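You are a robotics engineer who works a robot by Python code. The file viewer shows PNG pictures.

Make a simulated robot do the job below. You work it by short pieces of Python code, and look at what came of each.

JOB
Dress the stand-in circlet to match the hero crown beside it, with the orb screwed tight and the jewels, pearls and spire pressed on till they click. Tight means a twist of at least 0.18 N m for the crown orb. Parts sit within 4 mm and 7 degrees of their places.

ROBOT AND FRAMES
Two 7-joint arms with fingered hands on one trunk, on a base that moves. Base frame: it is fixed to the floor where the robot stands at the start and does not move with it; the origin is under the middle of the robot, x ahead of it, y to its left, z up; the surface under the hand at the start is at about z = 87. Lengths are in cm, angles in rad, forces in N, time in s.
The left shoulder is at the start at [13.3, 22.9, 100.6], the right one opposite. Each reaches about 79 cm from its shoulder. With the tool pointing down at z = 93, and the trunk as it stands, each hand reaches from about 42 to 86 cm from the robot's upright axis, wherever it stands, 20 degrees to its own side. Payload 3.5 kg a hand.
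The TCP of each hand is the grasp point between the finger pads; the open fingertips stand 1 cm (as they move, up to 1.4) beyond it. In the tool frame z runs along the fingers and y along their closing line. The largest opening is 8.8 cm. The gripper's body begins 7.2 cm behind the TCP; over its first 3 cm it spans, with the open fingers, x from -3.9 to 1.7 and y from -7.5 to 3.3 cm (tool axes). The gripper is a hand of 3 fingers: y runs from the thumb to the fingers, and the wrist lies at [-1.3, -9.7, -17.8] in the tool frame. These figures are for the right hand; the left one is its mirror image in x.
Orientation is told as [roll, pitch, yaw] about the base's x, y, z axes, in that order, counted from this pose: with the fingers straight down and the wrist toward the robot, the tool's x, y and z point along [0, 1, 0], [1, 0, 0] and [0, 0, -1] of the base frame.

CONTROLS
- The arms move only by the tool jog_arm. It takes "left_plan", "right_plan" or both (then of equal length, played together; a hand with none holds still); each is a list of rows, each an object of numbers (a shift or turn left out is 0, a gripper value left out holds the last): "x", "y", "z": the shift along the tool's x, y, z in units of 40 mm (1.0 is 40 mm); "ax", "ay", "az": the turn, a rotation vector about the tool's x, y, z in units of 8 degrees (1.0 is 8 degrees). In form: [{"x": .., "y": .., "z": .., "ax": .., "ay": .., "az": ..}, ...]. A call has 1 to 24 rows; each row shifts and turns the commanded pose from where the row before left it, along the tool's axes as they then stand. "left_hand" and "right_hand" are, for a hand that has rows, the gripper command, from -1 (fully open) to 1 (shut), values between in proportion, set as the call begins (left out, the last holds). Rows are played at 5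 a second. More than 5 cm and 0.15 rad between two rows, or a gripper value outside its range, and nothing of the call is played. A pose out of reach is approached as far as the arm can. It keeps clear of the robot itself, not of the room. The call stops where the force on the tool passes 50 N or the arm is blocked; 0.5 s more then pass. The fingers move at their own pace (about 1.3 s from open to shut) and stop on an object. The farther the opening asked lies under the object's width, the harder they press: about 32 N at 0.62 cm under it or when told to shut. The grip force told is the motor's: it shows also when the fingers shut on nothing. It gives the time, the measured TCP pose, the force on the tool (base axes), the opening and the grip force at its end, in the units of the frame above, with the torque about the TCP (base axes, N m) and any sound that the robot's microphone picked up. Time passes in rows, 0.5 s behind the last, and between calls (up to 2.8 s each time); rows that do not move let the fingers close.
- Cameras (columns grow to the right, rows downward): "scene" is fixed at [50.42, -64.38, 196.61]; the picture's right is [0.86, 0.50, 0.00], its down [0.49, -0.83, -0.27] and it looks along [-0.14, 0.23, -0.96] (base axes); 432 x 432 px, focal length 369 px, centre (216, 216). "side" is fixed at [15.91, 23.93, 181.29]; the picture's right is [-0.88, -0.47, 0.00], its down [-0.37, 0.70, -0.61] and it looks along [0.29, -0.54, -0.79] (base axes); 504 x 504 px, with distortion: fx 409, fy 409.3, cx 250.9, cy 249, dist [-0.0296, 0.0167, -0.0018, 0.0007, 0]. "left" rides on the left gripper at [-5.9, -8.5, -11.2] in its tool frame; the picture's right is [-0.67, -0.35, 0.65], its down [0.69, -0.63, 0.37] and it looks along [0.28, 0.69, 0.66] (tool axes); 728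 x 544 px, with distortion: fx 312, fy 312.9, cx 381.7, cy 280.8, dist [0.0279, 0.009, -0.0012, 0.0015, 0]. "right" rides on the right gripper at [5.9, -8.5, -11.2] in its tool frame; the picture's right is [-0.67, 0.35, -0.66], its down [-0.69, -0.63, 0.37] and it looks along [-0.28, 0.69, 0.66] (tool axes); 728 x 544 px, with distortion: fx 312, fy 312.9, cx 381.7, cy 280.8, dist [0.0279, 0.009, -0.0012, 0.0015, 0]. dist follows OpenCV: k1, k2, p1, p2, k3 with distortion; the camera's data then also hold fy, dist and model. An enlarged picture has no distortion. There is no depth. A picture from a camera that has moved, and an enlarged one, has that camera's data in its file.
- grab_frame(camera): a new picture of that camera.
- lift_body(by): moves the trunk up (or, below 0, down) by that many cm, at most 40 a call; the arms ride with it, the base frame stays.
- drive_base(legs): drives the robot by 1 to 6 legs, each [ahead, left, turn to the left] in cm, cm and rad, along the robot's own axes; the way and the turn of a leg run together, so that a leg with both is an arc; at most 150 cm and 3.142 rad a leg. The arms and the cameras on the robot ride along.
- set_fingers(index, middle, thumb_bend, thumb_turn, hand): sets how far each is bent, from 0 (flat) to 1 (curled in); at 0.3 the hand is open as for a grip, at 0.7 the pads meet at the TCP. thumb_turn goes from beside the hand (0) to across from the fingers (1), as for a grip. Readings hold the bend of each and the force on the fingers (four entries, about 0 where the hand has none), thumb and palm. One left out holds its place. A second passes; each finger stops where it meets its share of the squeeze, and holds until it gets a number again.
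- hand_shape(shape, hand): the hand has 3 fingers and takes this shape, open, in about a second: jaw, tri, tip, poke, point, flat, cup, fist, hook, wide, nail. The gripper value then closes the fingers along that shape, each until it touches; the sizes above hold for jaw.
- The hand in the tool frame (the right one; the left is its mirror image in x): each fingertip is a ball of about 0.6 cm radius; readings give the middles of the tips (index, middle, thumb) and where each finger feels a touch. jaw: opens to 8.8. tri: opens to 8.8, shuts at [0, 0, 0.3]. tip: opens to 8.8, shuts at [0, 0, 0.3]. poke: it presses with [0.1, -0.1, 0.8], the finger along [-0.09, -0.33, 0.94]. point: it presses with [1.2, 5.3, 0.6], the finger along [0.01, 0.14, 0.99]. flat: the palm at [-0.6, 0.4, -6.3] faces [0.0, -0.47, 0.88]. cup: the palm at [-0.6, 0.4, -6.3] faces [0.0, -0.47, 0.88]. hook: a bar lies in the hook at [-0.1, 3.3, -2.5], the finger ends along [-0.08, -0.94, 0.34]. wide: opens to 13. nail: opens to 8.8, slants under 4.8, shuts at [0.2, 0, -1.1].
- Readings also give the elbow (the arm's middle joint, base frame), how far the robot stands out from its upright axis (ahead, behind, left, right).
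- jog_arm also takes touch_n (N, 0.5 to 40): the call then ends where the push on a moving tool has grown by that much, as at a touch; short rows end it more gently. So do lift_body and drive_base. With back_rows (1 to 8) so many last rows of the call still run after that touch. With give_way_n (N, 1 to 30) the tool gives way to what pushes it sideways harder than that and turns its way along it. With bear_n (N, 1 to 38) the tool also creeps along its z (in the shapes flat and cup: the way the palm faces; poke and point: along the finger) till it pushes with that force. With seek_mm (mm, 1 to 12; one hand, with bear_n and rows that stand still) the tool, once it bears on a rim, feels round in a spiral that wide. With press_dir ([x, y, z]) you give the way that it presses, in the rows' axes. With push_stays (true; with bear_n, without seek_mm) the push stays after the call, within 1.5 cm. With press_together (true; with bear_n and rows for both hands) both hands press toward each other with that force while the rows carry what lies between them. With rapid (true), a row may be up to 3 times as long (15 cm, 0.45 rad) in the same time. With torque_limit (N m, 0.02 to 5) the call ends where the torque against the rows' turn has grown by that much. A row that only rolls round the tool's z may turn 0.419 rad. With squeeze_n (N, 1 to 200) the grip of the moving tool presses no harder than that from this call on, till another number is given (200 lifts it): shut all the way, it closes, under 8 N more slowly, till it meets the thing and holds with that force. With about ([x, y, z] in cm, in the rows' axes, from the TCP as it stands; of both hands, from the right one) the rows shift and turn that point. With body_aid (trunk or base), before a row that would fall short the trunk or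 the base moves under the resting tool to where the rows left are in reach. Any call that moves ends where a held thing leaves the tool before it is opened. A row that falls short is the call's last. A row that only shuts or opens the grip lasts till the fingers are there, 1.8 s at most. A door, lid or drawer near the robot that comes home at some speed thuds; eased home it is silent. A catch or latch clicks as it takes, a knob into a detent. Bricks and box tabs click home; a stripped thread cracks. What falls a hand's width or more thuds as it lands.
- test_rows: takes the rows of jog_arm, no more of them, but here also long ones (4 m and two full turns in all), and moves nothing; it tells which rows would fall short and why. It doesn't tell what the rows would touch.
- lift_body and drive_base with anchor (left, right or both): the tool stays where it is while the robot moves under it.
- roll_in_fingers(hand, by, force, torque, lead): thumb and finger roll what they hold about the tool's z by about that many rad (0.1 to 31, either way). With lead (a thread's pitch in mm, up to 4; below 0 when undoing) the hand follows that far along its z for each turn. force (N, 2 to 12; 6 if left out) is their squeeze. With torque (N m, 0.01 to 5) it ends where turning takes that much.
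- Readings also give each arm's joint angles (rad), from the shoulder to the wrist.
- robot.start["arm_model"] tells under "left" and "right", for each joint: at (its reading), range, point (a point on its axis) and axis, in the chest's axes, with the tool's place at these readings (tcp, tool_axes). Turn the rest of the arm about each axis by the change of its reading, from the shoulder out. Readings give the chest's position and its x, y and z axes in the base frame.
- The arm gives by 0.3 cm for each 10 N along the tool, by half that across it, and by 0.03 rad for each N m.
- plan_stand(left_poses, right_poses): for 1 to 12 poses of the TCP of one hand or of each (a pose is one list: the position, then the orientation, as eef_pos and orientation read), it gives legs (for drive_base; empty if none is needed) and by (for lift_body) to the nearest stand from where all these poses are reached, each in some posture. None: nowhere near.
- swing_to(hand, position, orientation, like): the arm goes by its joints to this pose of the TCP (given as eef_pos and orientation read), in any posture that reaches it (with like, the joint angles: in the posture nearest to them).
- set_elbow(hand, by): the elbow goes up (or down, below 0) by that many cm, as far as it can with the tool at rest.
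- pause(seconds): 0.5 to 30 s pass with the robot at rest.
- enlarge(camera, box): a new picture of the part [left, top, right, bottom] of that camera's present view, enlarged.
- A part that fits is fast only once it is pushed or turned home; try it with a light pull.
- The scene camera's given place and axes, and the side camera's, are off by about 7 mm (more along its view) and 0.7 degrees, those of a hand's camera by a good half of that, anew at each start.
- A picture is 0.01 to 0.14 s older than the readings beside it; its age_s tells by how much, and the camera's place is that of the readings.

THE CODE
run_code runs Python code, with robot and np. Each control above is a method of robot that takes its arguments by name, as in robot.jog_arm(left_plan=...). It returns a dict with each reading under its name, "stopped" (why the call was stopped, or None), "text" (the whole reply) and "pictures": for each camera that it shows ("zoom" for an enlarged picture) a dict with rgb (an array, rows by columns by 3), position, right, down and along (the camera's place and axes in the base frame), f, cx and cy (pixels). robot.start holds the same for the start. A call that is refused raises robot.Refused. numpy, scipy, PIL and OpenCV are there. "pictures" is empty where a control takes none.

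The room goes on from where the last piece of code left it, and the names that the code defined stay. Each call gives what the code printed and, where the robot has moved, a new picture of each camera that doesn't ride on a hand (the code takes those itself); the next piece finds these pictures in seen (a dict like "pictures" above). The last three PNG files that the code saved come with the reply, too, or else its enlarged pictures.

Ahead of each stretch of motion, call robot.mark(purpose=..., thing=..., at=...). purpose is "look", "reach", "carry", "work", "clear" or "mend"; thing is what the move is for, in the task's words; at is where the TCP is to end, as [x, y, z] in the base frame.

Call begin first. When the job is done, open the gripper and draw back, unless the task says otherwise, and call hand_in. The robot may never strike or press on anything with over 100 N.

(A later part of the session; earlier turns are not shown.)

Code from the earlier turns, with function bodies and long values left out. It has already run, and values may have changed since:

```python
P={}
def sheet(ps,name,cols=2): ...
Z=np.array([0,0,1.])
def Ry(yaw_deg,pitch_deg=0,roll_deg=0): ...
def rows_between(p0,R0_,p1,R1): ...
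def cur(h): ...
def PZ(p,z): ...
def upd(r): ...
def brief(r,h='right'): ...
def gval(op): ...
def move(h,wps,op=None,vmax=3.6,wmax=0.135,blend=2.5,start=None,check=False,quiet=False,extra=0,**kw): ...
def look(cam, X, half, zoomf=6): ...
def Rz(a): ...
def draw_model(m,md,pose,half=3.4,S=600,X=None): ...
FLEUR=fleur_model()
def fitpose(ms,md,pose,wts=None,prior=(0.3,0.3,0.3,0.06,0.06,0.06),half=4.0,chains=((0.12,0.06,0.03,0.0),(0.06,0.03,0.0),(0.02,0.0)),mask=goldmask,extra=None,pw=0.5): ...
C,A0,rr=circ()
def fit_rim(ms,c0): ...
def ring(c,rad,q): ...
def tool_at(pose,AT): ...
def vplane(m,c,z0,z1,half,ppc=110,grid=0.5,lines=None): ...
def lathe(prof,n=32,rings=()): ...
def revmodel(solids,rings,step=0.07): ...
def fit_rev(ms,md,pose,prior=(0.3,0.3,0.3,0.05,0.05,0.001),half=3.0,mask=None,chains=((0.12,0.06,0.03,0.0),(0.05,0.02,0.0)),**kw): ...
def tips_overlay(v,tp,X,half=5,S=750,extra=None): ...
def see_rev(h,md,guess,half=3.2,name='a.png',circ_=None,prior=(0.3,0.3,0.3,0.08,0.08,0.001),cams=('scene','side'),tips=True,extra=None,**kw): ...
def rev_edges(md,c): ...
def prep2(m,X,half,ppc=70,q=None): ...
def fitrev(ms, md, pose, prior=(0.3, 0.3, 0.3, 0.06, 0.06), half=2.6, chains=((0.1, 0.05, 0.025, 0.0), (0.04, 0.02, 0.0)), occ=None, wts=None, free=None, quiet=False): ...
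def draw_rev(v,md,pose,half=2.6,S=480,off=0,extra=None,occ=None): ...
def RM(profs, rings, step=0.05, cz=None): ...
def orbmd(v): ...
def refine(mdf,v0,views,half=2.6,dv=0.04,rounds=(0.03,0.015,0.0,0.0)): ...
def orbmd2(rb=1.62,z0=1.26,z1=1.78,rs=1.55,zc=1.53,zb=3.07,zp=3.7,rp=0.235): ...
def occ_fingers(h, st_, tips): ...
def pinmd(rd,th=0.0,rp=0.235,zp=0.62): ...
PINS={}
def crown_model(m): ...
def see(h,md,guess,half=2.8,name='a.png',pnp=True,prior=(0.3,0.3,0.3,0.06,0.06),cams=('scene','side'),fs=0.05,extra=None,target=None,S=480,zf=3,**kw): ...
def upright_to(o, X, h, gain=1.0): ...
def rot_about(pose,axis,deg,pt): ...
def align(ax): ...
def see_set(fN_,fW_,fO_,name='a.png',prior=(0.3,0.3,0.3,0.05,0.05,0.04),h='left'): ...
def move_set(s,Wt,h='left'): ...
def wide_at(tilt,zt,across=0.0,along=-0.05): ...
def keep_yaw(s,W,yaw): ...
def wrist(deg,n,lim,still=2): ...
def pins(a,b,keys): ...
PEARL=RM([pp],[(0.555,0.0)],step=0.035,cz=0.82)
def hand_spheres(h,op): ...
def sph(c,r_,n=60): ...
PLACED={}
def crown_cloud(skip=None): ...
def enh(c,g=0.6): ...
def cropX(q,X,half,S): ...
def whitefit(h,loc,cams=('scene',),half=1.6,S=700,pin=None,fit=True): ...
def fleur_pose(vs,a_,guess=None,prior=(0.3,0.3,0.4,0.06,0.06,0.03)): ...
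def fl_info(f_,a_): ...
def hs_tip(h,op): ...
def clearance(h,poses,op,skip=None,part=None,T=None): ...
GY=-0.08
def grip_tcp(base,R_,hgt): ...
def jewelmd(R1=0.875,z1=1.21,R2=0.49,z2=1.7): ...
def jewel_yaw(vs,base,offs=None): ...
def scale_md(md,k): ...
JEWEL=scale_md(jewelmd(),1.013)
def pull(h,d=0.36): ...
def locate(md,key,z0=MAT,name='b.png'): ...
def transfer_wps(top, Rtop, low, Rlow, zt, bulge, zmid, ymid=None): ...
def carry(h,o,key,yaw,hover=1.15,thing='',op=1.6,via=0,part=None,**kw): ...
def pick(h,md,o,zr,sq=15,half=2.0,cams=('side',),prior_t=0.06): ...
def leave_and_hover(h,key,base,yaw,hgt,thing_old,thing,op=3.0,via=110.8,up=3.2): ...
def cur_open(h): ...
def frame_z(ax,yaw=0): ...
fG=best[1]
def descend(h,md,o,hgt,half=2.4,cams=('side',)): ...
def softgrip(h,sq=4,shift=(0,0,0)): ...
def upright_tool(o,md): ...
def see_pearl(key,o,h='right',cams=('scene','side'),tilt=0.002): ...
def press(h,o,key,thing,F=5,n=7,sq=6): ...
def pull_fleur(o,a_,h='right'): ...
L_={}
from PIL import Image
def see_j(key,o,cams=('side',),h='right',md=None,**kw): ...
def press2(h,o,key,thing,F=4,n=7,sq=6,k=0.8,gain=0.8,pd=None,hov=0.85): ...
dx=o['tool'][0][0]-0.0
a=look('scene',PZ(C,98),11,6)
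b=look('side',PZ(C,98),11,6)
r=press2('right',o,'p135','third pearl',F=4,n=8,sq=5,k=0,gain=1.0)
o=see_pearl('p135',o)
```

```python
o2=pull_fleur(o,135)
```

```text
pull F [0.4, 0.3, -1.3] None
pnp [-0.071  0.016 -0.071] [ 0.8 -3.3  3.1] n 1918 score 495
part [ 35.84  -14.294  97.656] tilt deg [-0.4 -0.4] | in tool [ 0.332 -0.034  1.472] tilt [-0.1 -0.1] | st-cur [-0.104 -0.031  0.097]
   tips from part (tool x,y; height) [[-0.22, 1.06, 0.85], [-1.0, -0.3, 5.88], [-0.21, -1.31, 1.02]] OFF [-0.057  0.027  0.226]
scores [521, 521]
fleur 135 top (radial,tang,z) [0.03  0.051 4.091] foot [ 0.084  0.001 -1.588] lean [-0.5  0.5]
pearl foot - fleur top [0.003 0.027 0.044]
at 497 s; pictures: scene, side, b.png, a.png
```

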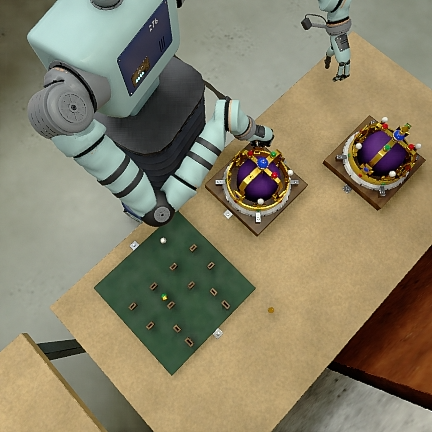

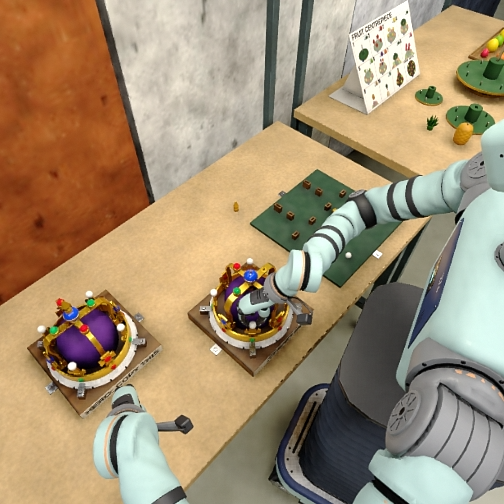

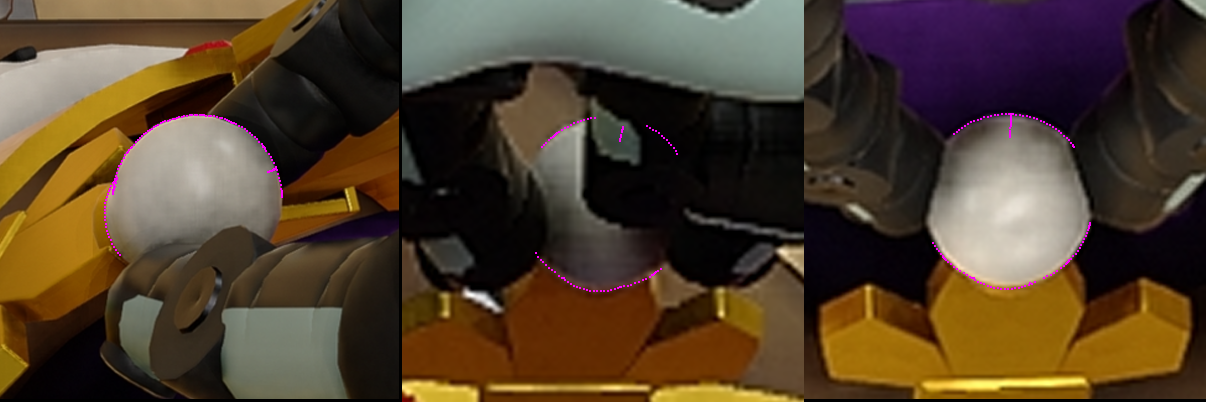

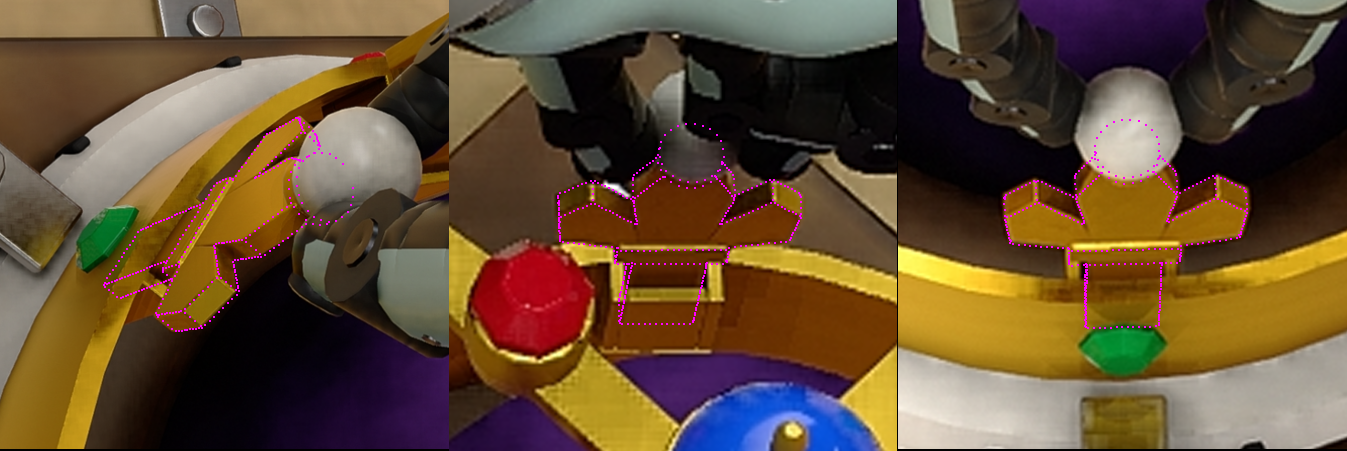

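```python
p,R=cur('right')
robot.mark(purpose='work',thing='third pearl on its fleur',at=[float(x) for x in p-Z*0.25])
r=upd(robot.jog_arm(right_plan=[rows_between(p,R,p-Z*0.36,R)])); brief(r)
PLACED['p135']=1; PINS['p135']=PZ(P['S135'],97.44)
r=leave_and_hover('right','p135',L_['pA'][0],35,0.9,'third pearl','last pearl',op=3.0,via=107.5)
o=see('right',PEARL,L_['pA'],half=2.4,pnp=False,fs=0.3,prior=(0.05,0.05,0.02,0.002,0.002),zf=4,S=500,cams=('side',))
def check_pearl(a_,name='b.png'):
    vs=[look(c_,PZ(P['S%d'%a_],95.8),4.5,6) for c_ in ('scene','side')]
    f_=fitpose(vs,FLEUR,(PZ(P['S%d'%a_],97.43),Rz(A0+a_+90)),prior=(0.2,0.15,0.3,0.06,0.03,0.03),half=4.0,chains=((0.12,0.06,0.02,0.0),(0.05,0.02,0.0))); fl_info(f_,a_)
    fp=fitrev(vs,PEARL,(f_[0],np.eye(3)),prior=(0.2,0.2,0.2,0.002,0.002),half=1.6,quiet=True); print('pearl',fp[0],fp[0]-PZ(P['S%d'%a_],97.44))
    return [draw_model(v,FLEUR,f_,3.5,330) for v in vs]
sheet(check_pearl(135),'b.png',2)
```

```text
t 497.8 stopped: None | pos [36.02, -14.5, 98.73] rpy [ 0.11 -0.11 30.08] F [0.8, 0.8, 1.2] T [0.0, -0.02, -0.01] open 0.73 grip 2.8
    right_touch : [[0.19, 0.66, 0.47], None, [0.19, -0.83, 0.25]]
    right joints allow a turn about the tool's z of : [0.698, -5.061]
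3 17 [2.0, 3.1, 3.9, 2.8, 1.8, 2.3, 4.7, 4.2, 4.9, 6.6, 8.6, 10.5, 12.5, 14.8, 17.5, 19.3, 20.1]
released 2.7 [0.0, 0.1, 0.0, 0.1, 0.1, 0.0] None
t 503.9 stopped: None | pos [24.77, -51.47, 91.27] rpy [ 0.11  0.29 34.55] F [0.7, 0.4, -0.5] T [-0.02, -0.02, -0.02] open 2.7 grip 0.0
    right joints allow a turn about the tool's z of : [1.745, -4.712]
   rows 17 err [ 0.055  0.084 -0.173] deg [-0.07  0.3  -0.45] q [-0.375, 1.244, -0.367, 2.248, 0.925, -0.681, 0.321] tips [[0.12, 2.04, 0.48], [-0.73, -0.28, -3.97], [0.02, -2.2, 0.3]]
scores [492, 492] [[-0.12, -0.01, 0.23]]
part [ 24.648 -51.605  86.922] tilt deg [-0.  0.] | in tool [-0.079 -0.054  4.638] tilt [ 0.2 -0.2] | st-cur [-0.099 -0.043  0.29 ]
   tips from part (tool x,y; height) [[0.2, 2.09, 3.93], [-0.65, -0.23, 8.39], [0.1, -2.15, 4.13]] 
scores [411, 411]
fleur 135 top (radial,tang,z) [0.035 0.053 3.923] foot [ 0.003  0.018 -1.756] lean [0.3 0.4]
pearl [ 35.855 -14.322  97.427] [-0.042 -0.    -0.013]
at 504 s; pictures: scene, side, a.png, b.png
```

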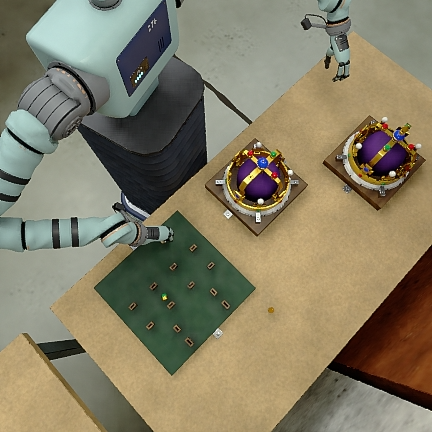

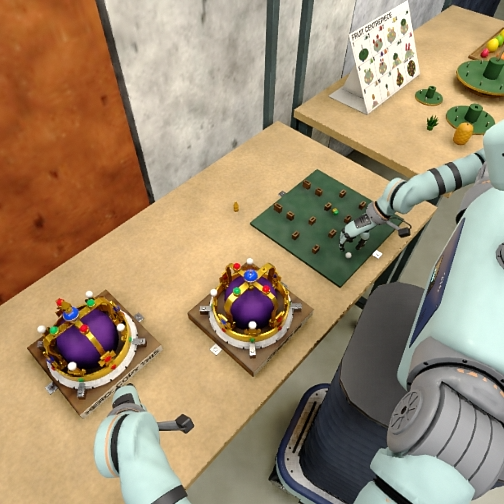

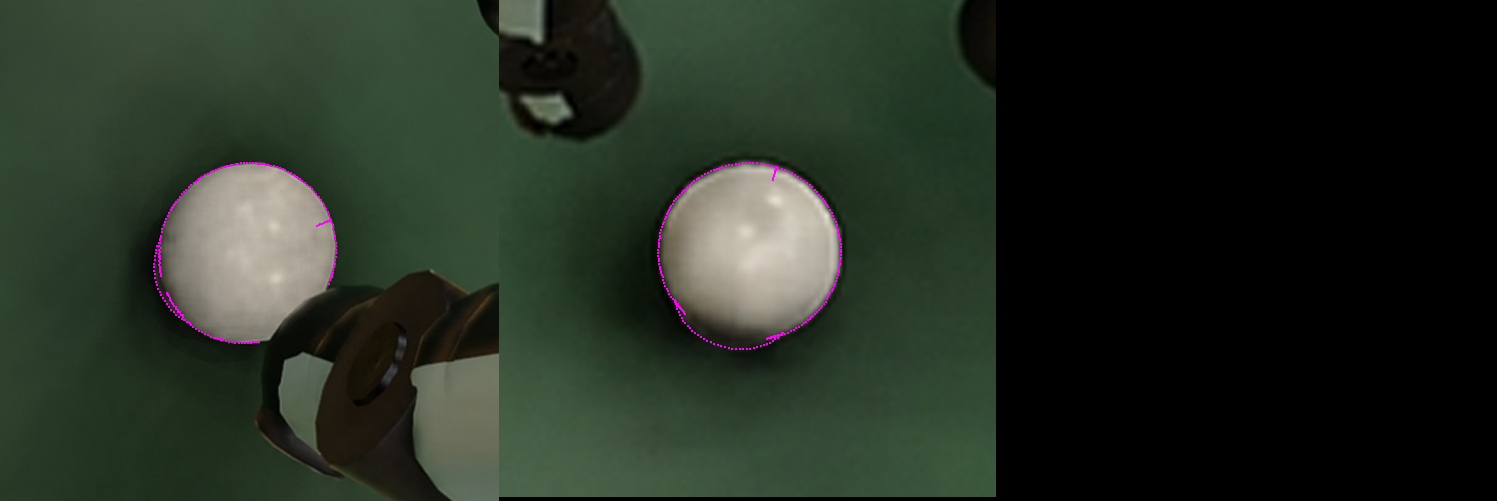

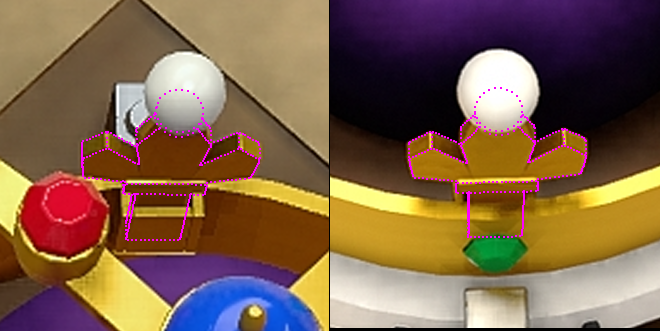

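```python
def descend(h,md,o,hgt,half=2.4,cams=('side',),cx=-0.02):
    f0=o['f']; p,R=cur(h); c=np.array([cx,GY,0.55])
    tgt=f0[0]+f0[1][:,2]*hgt-R@c+(p-o['st'][0])
    r=move(h,[(tgt,R)],vmax=1.0,quiet=True); print('touch',r.get(h+'_touch'),'F',r[h+'_ft_force'],'tips',r[h+'_fingertips'])
    return see(h,md,f0,half=half,pnp=False,fs=0.1,cams=cams,prior=(0.1,0.1,0.02,0.002,0.002),zf=4,S=600,quiet=True)
o=descend('right',PEARL,o,0.86)
```

```text
touch [[0.32, 2.34, 1.09], None, None] F [0.0, 0.6, 1.1] tips [[0.12, 2.04, 0.48], [-0.73, -0.28, -3.97], [0.02, -2.2, 0.3]]
part [ 24.649 -51.611  86.916] tilt deg [0. 0.] | in tool [-0.066 -0.132  1.326] tilt [ 0.1 -0.2] | st-cur [-0.015 -0.072  0.002]
   tips from part (tool x,y; height) [[0.19, 2.17, 0.62], [-0.66, -0.15, 5.08], [0.09, -2.07, 0.81]]
at 505 s; pictures: scene, side, a.png
```

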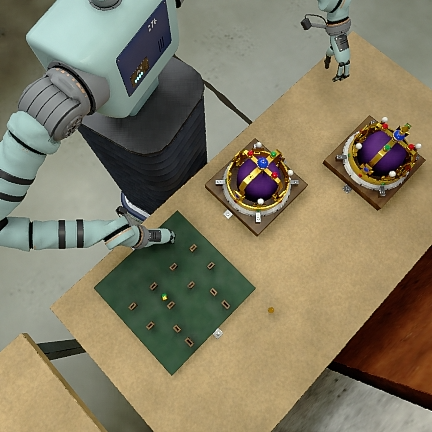

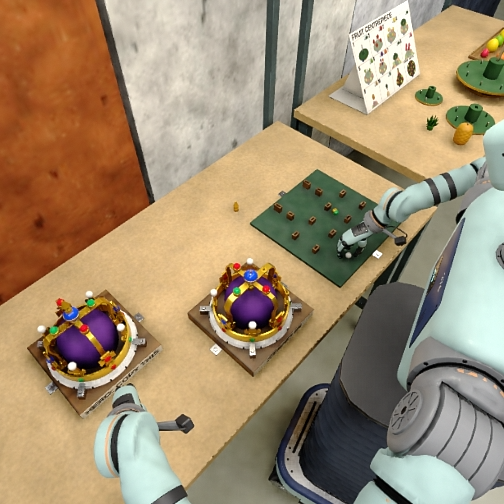

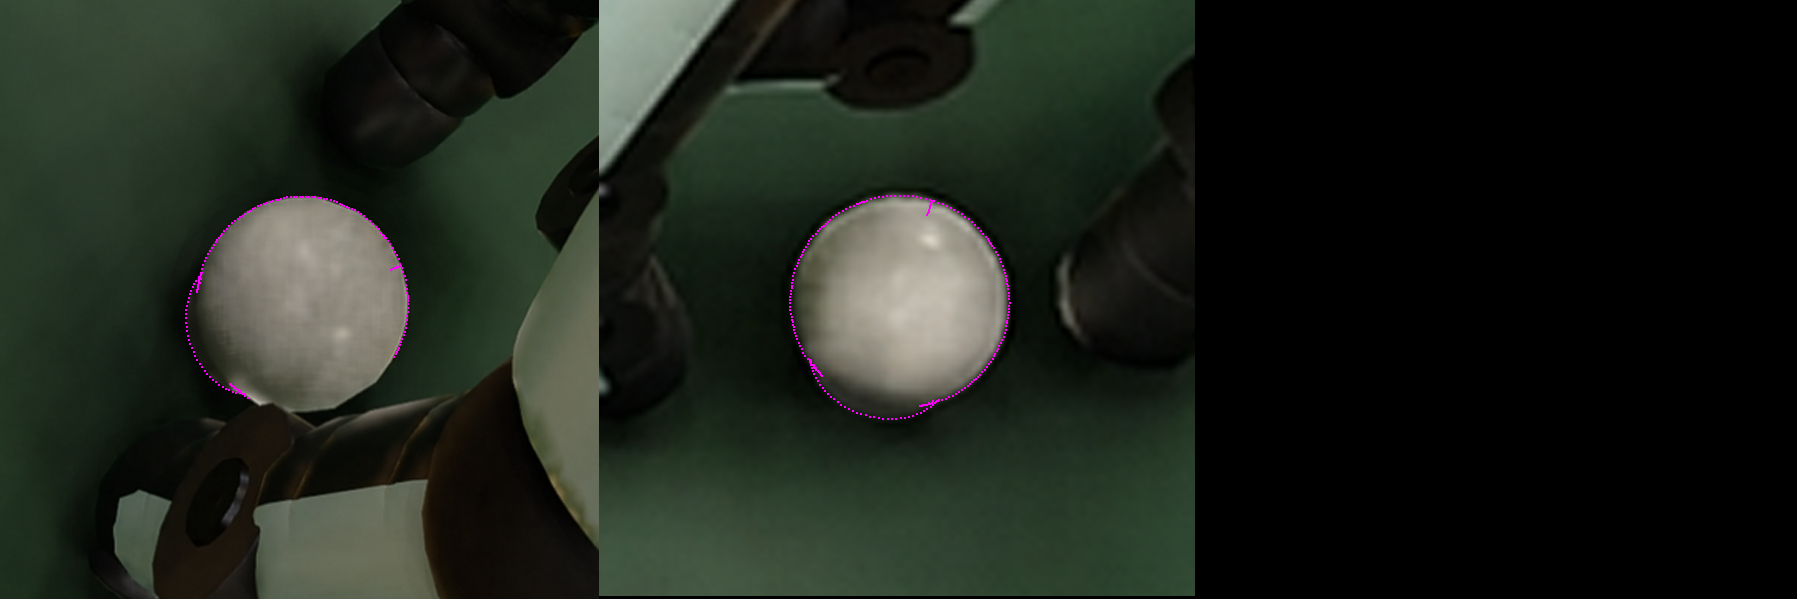

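```python
r=softgrip('right',4,(-0.05,-0.05,-0.18))
o=see('right',PEARL,o['f'],half=2.4,pnp=False,fs=0.1,cams=('side',),prior=(0.15,0.15,0.03,0.002,0.002),zf=4,S=600,quiet=True)
```

```text
t 506.3 tries 0 F [0.3, 0.0, 0.9] open 1.25 grip 3.8 ff [3.4, 0.1, 0.0, 0.1, 3.4, 0.1] touch [[0.11, 0.62, 0.29], None, [0.0, -1.0, 0.27]] tips [[-0.05, 1.04, 0.29], [-0.58, -0.2, -4.1], [-0.01, -1.41, 0.3]]
part [ 24.695 -51.638  86.911] tilt deg [ 0. -0.] | in tool [-0.045 -0.095  1.491] tilt [ 0.3 -0.2] | st-cur [-0.015 -0.081  0.103]
   tips from part (tool x,y; height) [[-0.0, 1.13, 0.98], [-0.53, -0.11, 5.37], [0.04, -1.32, 0.98]]
at 506 s; pictures: scene, side, a.png
```

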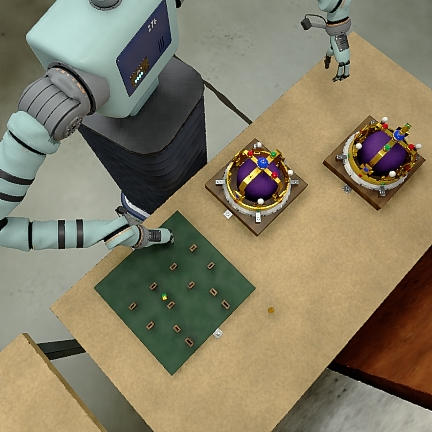

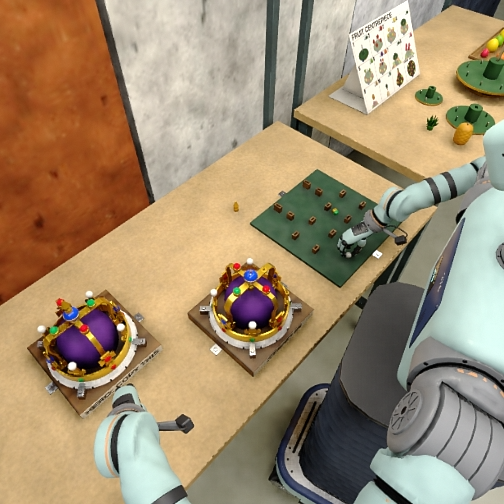

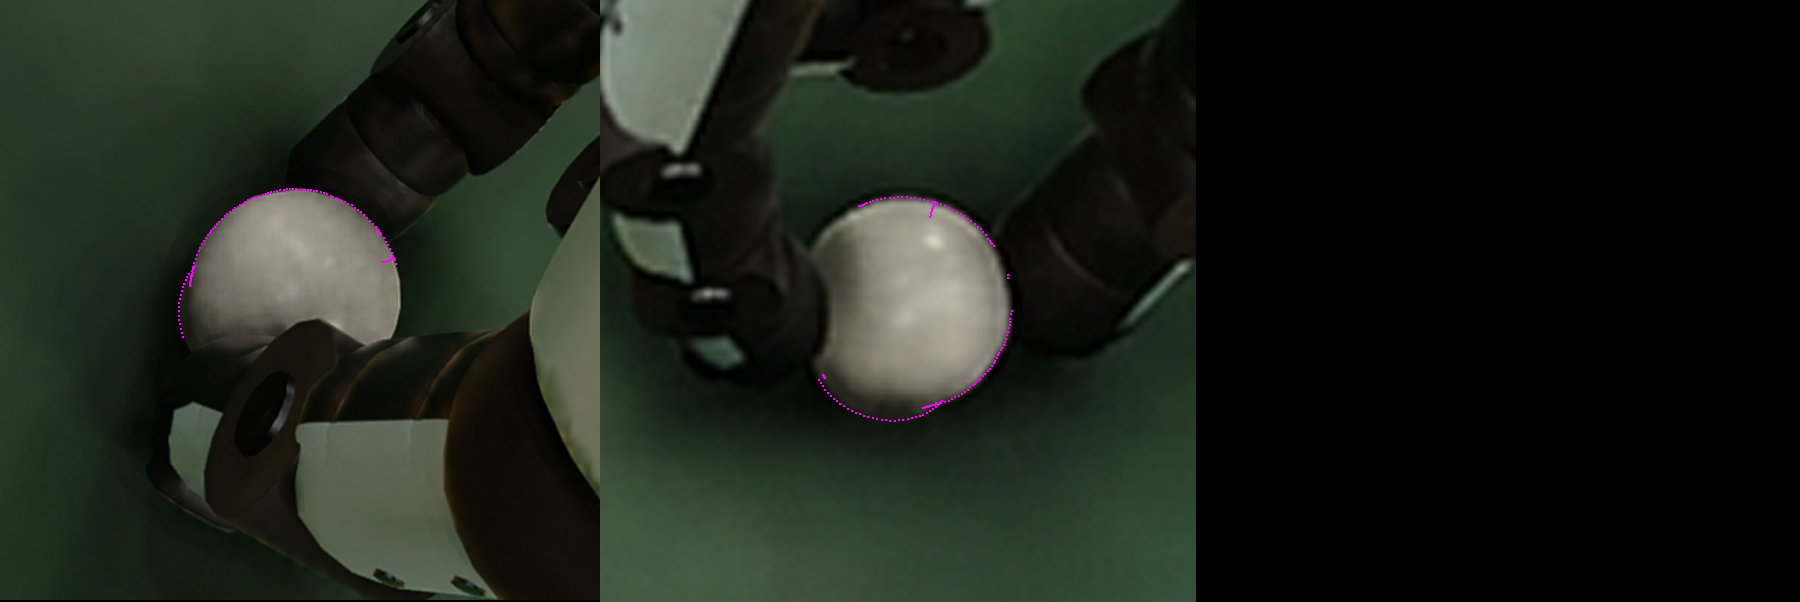

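```python
a=look('scene',PZ(C,98),11,6); b=look('side',PZ(C,98),11,6)
sheet(pins(a,b,['p225']),'b.png',6)
for yw in (15,30,45):
    Rt=Ry(yw); tg=PINS['p225']-Rt@o['tool'][0]; print(yw,clearance('right',[(tg,Rt),(tg+Z*2,Rt),(tg+Z*4,Rt)],3.0,'p225'))
r=carry('right',o,'p225',30,hover=1.3,thing='last pearl',via=103.5)
o=see_pearl('p225',o)
```

```text
p225 [ 32.91  -26.26   97.427] moved [-0.     0.001  0.002] r 8.60 434
15 [(1.3, 10), (1.8, 4), (2.5, 2)]
30 [(1.3, 0), (1.5, 5), (2.0, 3)]
45 [(0.8, 5), (1.0, 5), (1.6, 3)]
3 13 [20.6, 19.9, 17.5, 15.6, 14.1, 12.4, 10.0, 7.7, 5.3, 3.6, 3.1, 2.0, 1.7]
t 509.9 stopped: None | pos [32.72, -26.18, 100.23] rpy [ 0.06 -0.4  30.42] F [1.1, 0.3, 0.4] T [-0.02, 0.0, -0.03] open 0.88 grip 4.4
    right_touch : [[0.15, 0.68, 0.39], None, [0.07, -0.94, 0.29]]
    right joints allow a turn about the tool's z of : [1.047, -5.236]
   rows 13 err [-0.249 -0.007  0.112] deg [ 0.25 -0.32  0.42] q [0.49, 0.586, -0.899, 2.316, 0.918, -1.827, 1.33] tips [[0.07, 0.98, 0.41], [-0.7, -0.37, -4.62], [0.06, -1.46, 0.29]]
[4.1, 0.0, 0.0, 0.0, 4.2, 0.0] [[0.15, 0.68, 0.39], None, [0.07, -0.94, 0.29]]
pnp [-0.085 -0.142  0.036] [ 2.9 -2.1  1.5] n 2499 score 685
scores [290, 290] [[0.03, 0.07, 0.05]]
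part [ 32.551 -26.283  98.904] tilt deg [-0.9 -0.2] | in tool [ 0.046 -0.1    1.501] tilt [ 0.3 -0.2] | st-cur [-0.075 -0.101  0.176]
   tips from part (tool x,y; height) [[0.02, 1.08, 0.87], [-0.75, -0.27, 5.9], [0.01, -1.36, 0.99]] OFF [-0.359 -0.023  1.477]
at 510 s; pictures: scene, side, b.png, a.png
```

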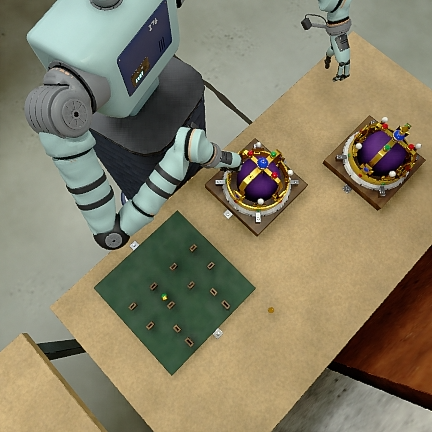

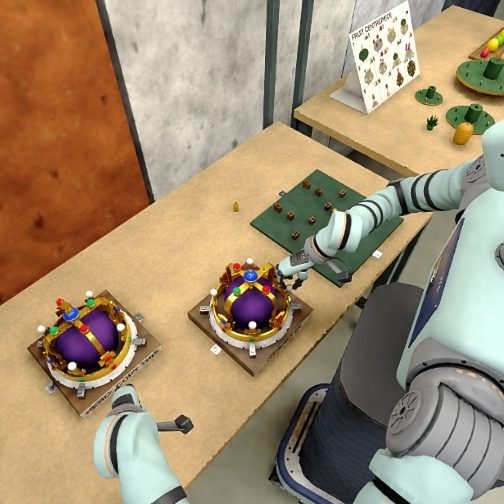

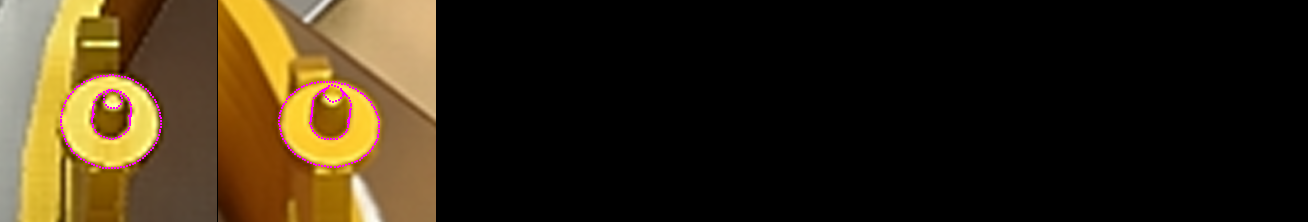

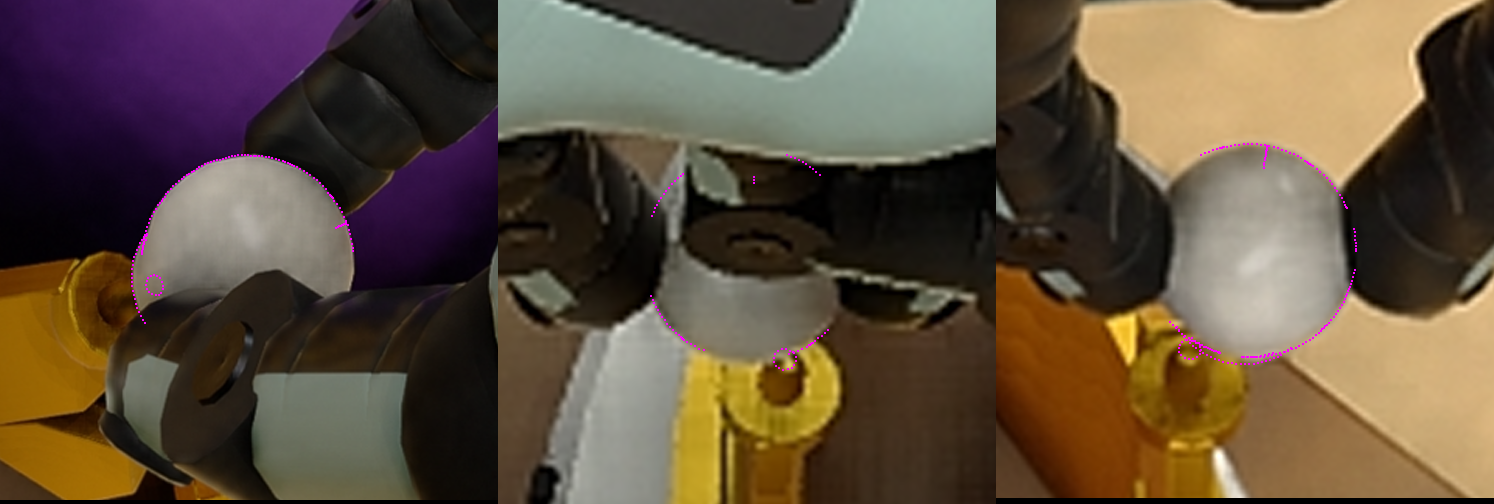

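```python
p,R=cur('right'); off=o['f'][0]-PINS['p225']
r=upd(robot.jog_arm(right_plan=[rows_between(p,R,p+np.array([0.25,0.02,-0.5]),R)])); brief(r)
o=see_pearl('p225',o)
```

```text
t 510.5 stopped: None | pos [32.92, -26.23, 99.77] rpy [-0.11 -0.34 30.37] F [0.4, -1.2, -0.4] T [0.0, 0.01, 0.01] open 0.88 grip 4.4
    right_touch : [[0.13, 0.69, 0.34], None, [0.05, -0.9, 0.33]]
    right joints allow a turn about the tool's z of : [1.047, -5.236]
pnp [-0.079 -0.15   0.023] [ 1.4 -3.4  2.4] n 2498 score 663
scores [335, 334] [[0.04, 0.06, 0.04]]
part [ 32.84  -26.255  98.399] tilt deg [-0.8 -0.1] | in tool [ 0.046 -0.1    1.502] tilt [ 0.3 -0.2] | st-cur [ 0.017 -0.022  0.131]
   tips from part (tool x,y; height) [[0.02, 1.08, 0.87], [-0.75, -0.27, 5.9], [0.01, -1.36, 1.0]] OFF [-0.07   0.005  0.972]
at 510 s; pictures: scene, side, a.png
```

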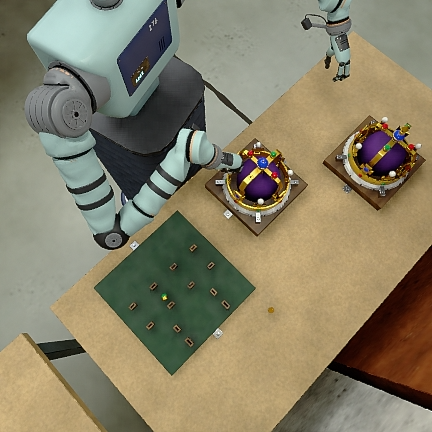

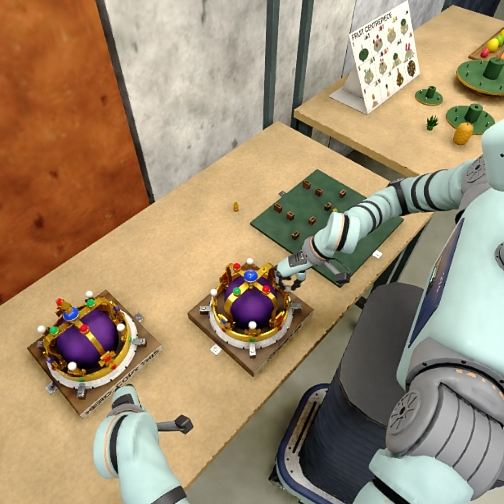

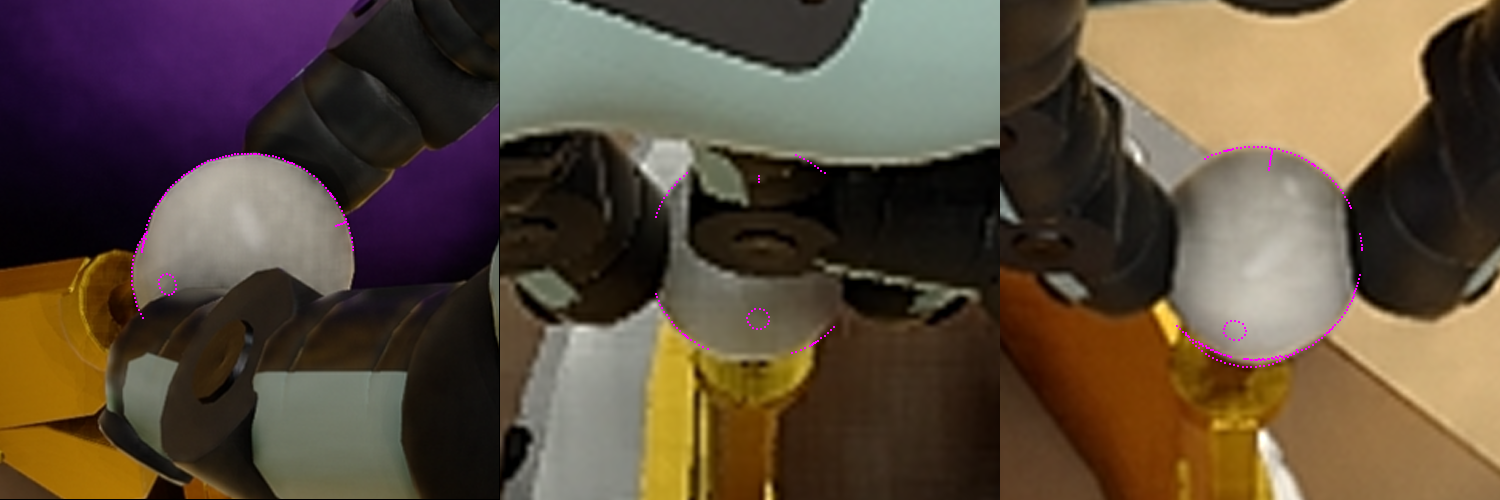

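```python
r=press2('right',o,'p225','last pearl',F=4,n=8,sq=5,k=0,gain=0.5)
o=see_pearl('p225',o)
```

```text
t 512.5 stopped: None | pos [32.85, -26.3, 98.62] rpy [-0.11 -0.34 30.37] F [-1.0, -1.0, 3.0] T [-0.02, -0.04, -0.01] open 0.96 grip 4.9
    left_mean force : [-0.14, -0.24, -0.02]
    right_mean force : [-0.16, 0.06, 0.68]
    right_touch : [[0.06, 0.64, 0.32], None, [0.06, -0.92, 0.21]]
    right joints allow a turn about the tool's z of : [1.047, -5.236]
    heard : snap
sank 1.1499999999999915 of 0.9718239599047394 [5.7, 0.0, 0.0, 0.0, 6.0, 0.0] [[0.05, 0.99, 0.29], [-0.69, -0.2, -4.85], [0.06, -1.46, 0.29]]
pnp [-0.014 -0.066  0.138] [ 3.3 -2.4  2. ] n 2497 score 621
scores [319, 319] [[0.03, 0.06, 0.04]]
part [ 32.872 -26.282  97.426] tilt deg [-0.8 -0.2] | in tool [ 0.011 -0.115  1.452] tilt [ 0.3 -0.2] | st-cur [0.113 0.058 0.26 ]
   tips from part (tool x,y; height) [[0.04, 1.1, 0.94], [-0.7, -0.09, 6.08], [0.05, -1.35, 0.95]] OFF [-0.038 -0.023 -0.   ]
at 512 s; pictures: scene, side, a.png
```

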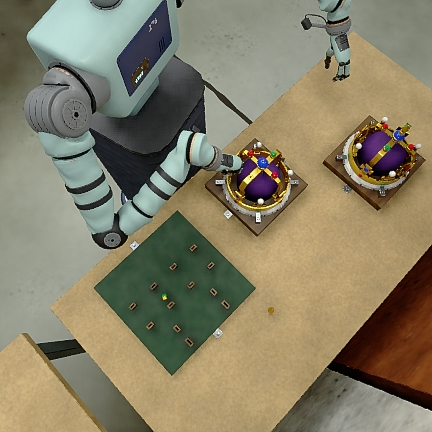

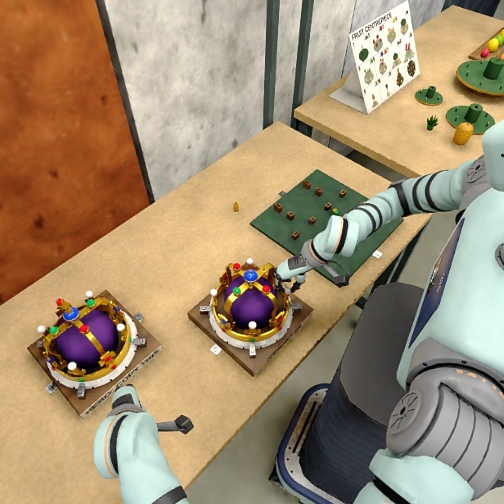

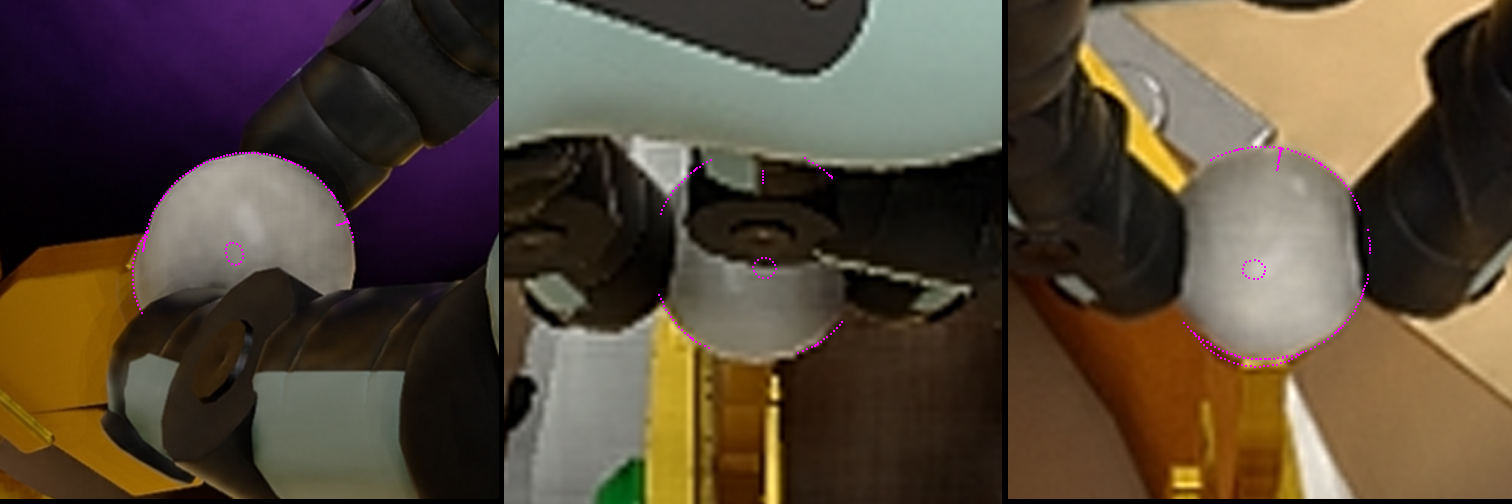

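```python
o2=pull_fleur(o,225)
```

```text
pull F [0.1, -0.9, -1.4] None
pnp [-0.13  -0.109  0.001] [ 1.8 -1.6  2.5] n 2498 score 654
part [ 32.759 -26.288  97.651] tilt deg [-0.9 -0.2] | in tool [ 0.007 -0.107  1.495] tilt [ 0.3 -0.2] | st-cur [-0.089  0.002  0.117]
   tips from part (tool x,y; height) [[0.04, 1.1, 0.98], [-0.7, -0.09, 6.12], [0.05, -1.35, 0.99]] OFF [0.018 0.047 0.221]
scores [367, 367]
fleur 225 top (radial,tang,z) [-0.013  0.018  4.079] foot [-0.001 -0.058 -1.6  ] lean [-0.1  0.8]
pearl foot - fleur top [-0.003  0.056  0.055]
at 513 s; pictures: scene, side, b.png, a.png
```

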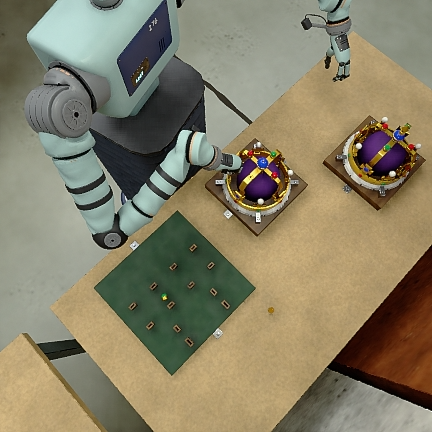

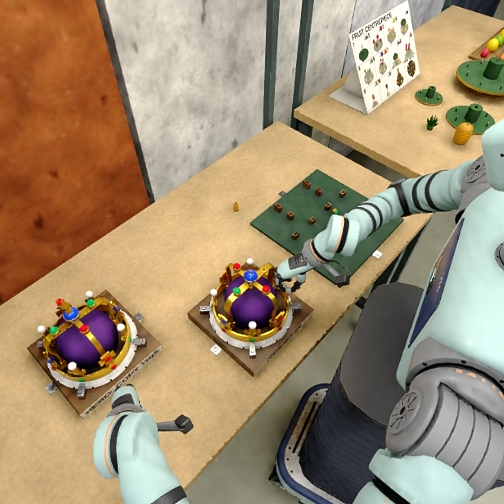

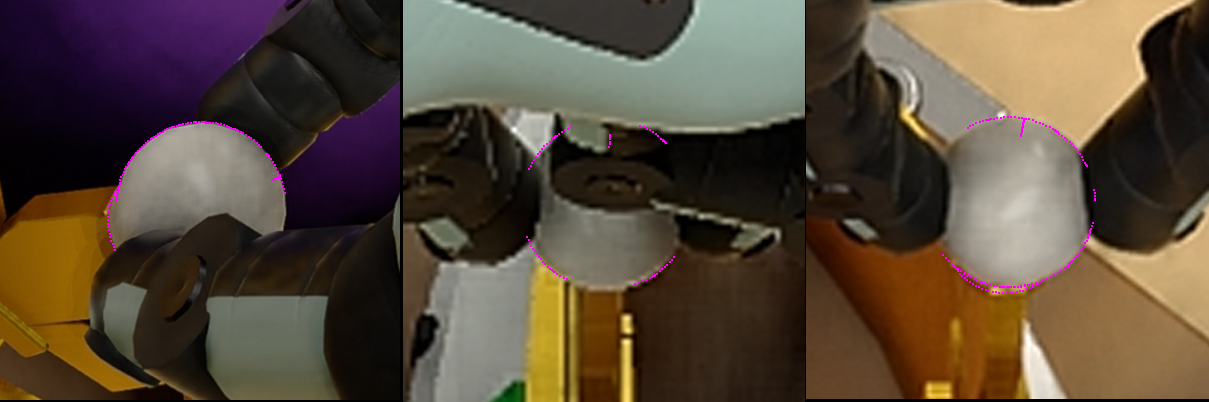

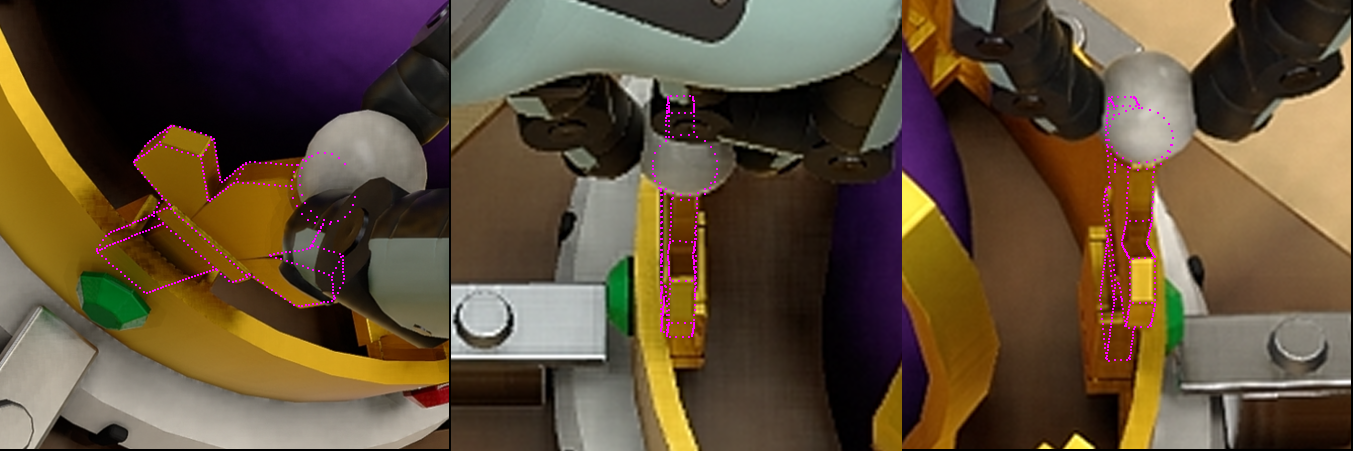

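```python
Xg=fG[0]+fG[1][:,2]*0.85
vs=[look(c,Xg,3.0,6) for c in ('scene','side')]
fG2=fitrev(vs,JEWEL,fG,prior=(0.2,0.2,0.2,0.08,0.08),half=1.8); print(fG2[0],fG2[1][:,2],np.degrees(np.arctan2(fG2[1][1,2],fG2[1][0,2])))
sheet([draw_rev(v,JEWEL,fG2,3.0,700) for v in vs],'a.png',2)
v=[look(c,np.array([30,-64,88.]),12,5) for c in ('scene','side')]
sheet([Image.fromarray(x['rgb']).resize((750,750)) for x in v],'b.png',2)
```

```text
scores [642, 642] []
[ 34.632 -66.056  87.842] [-0.804  0.595 -0.008] 143.51722380001485
at 513 s; pictures: a.png, b.png
```

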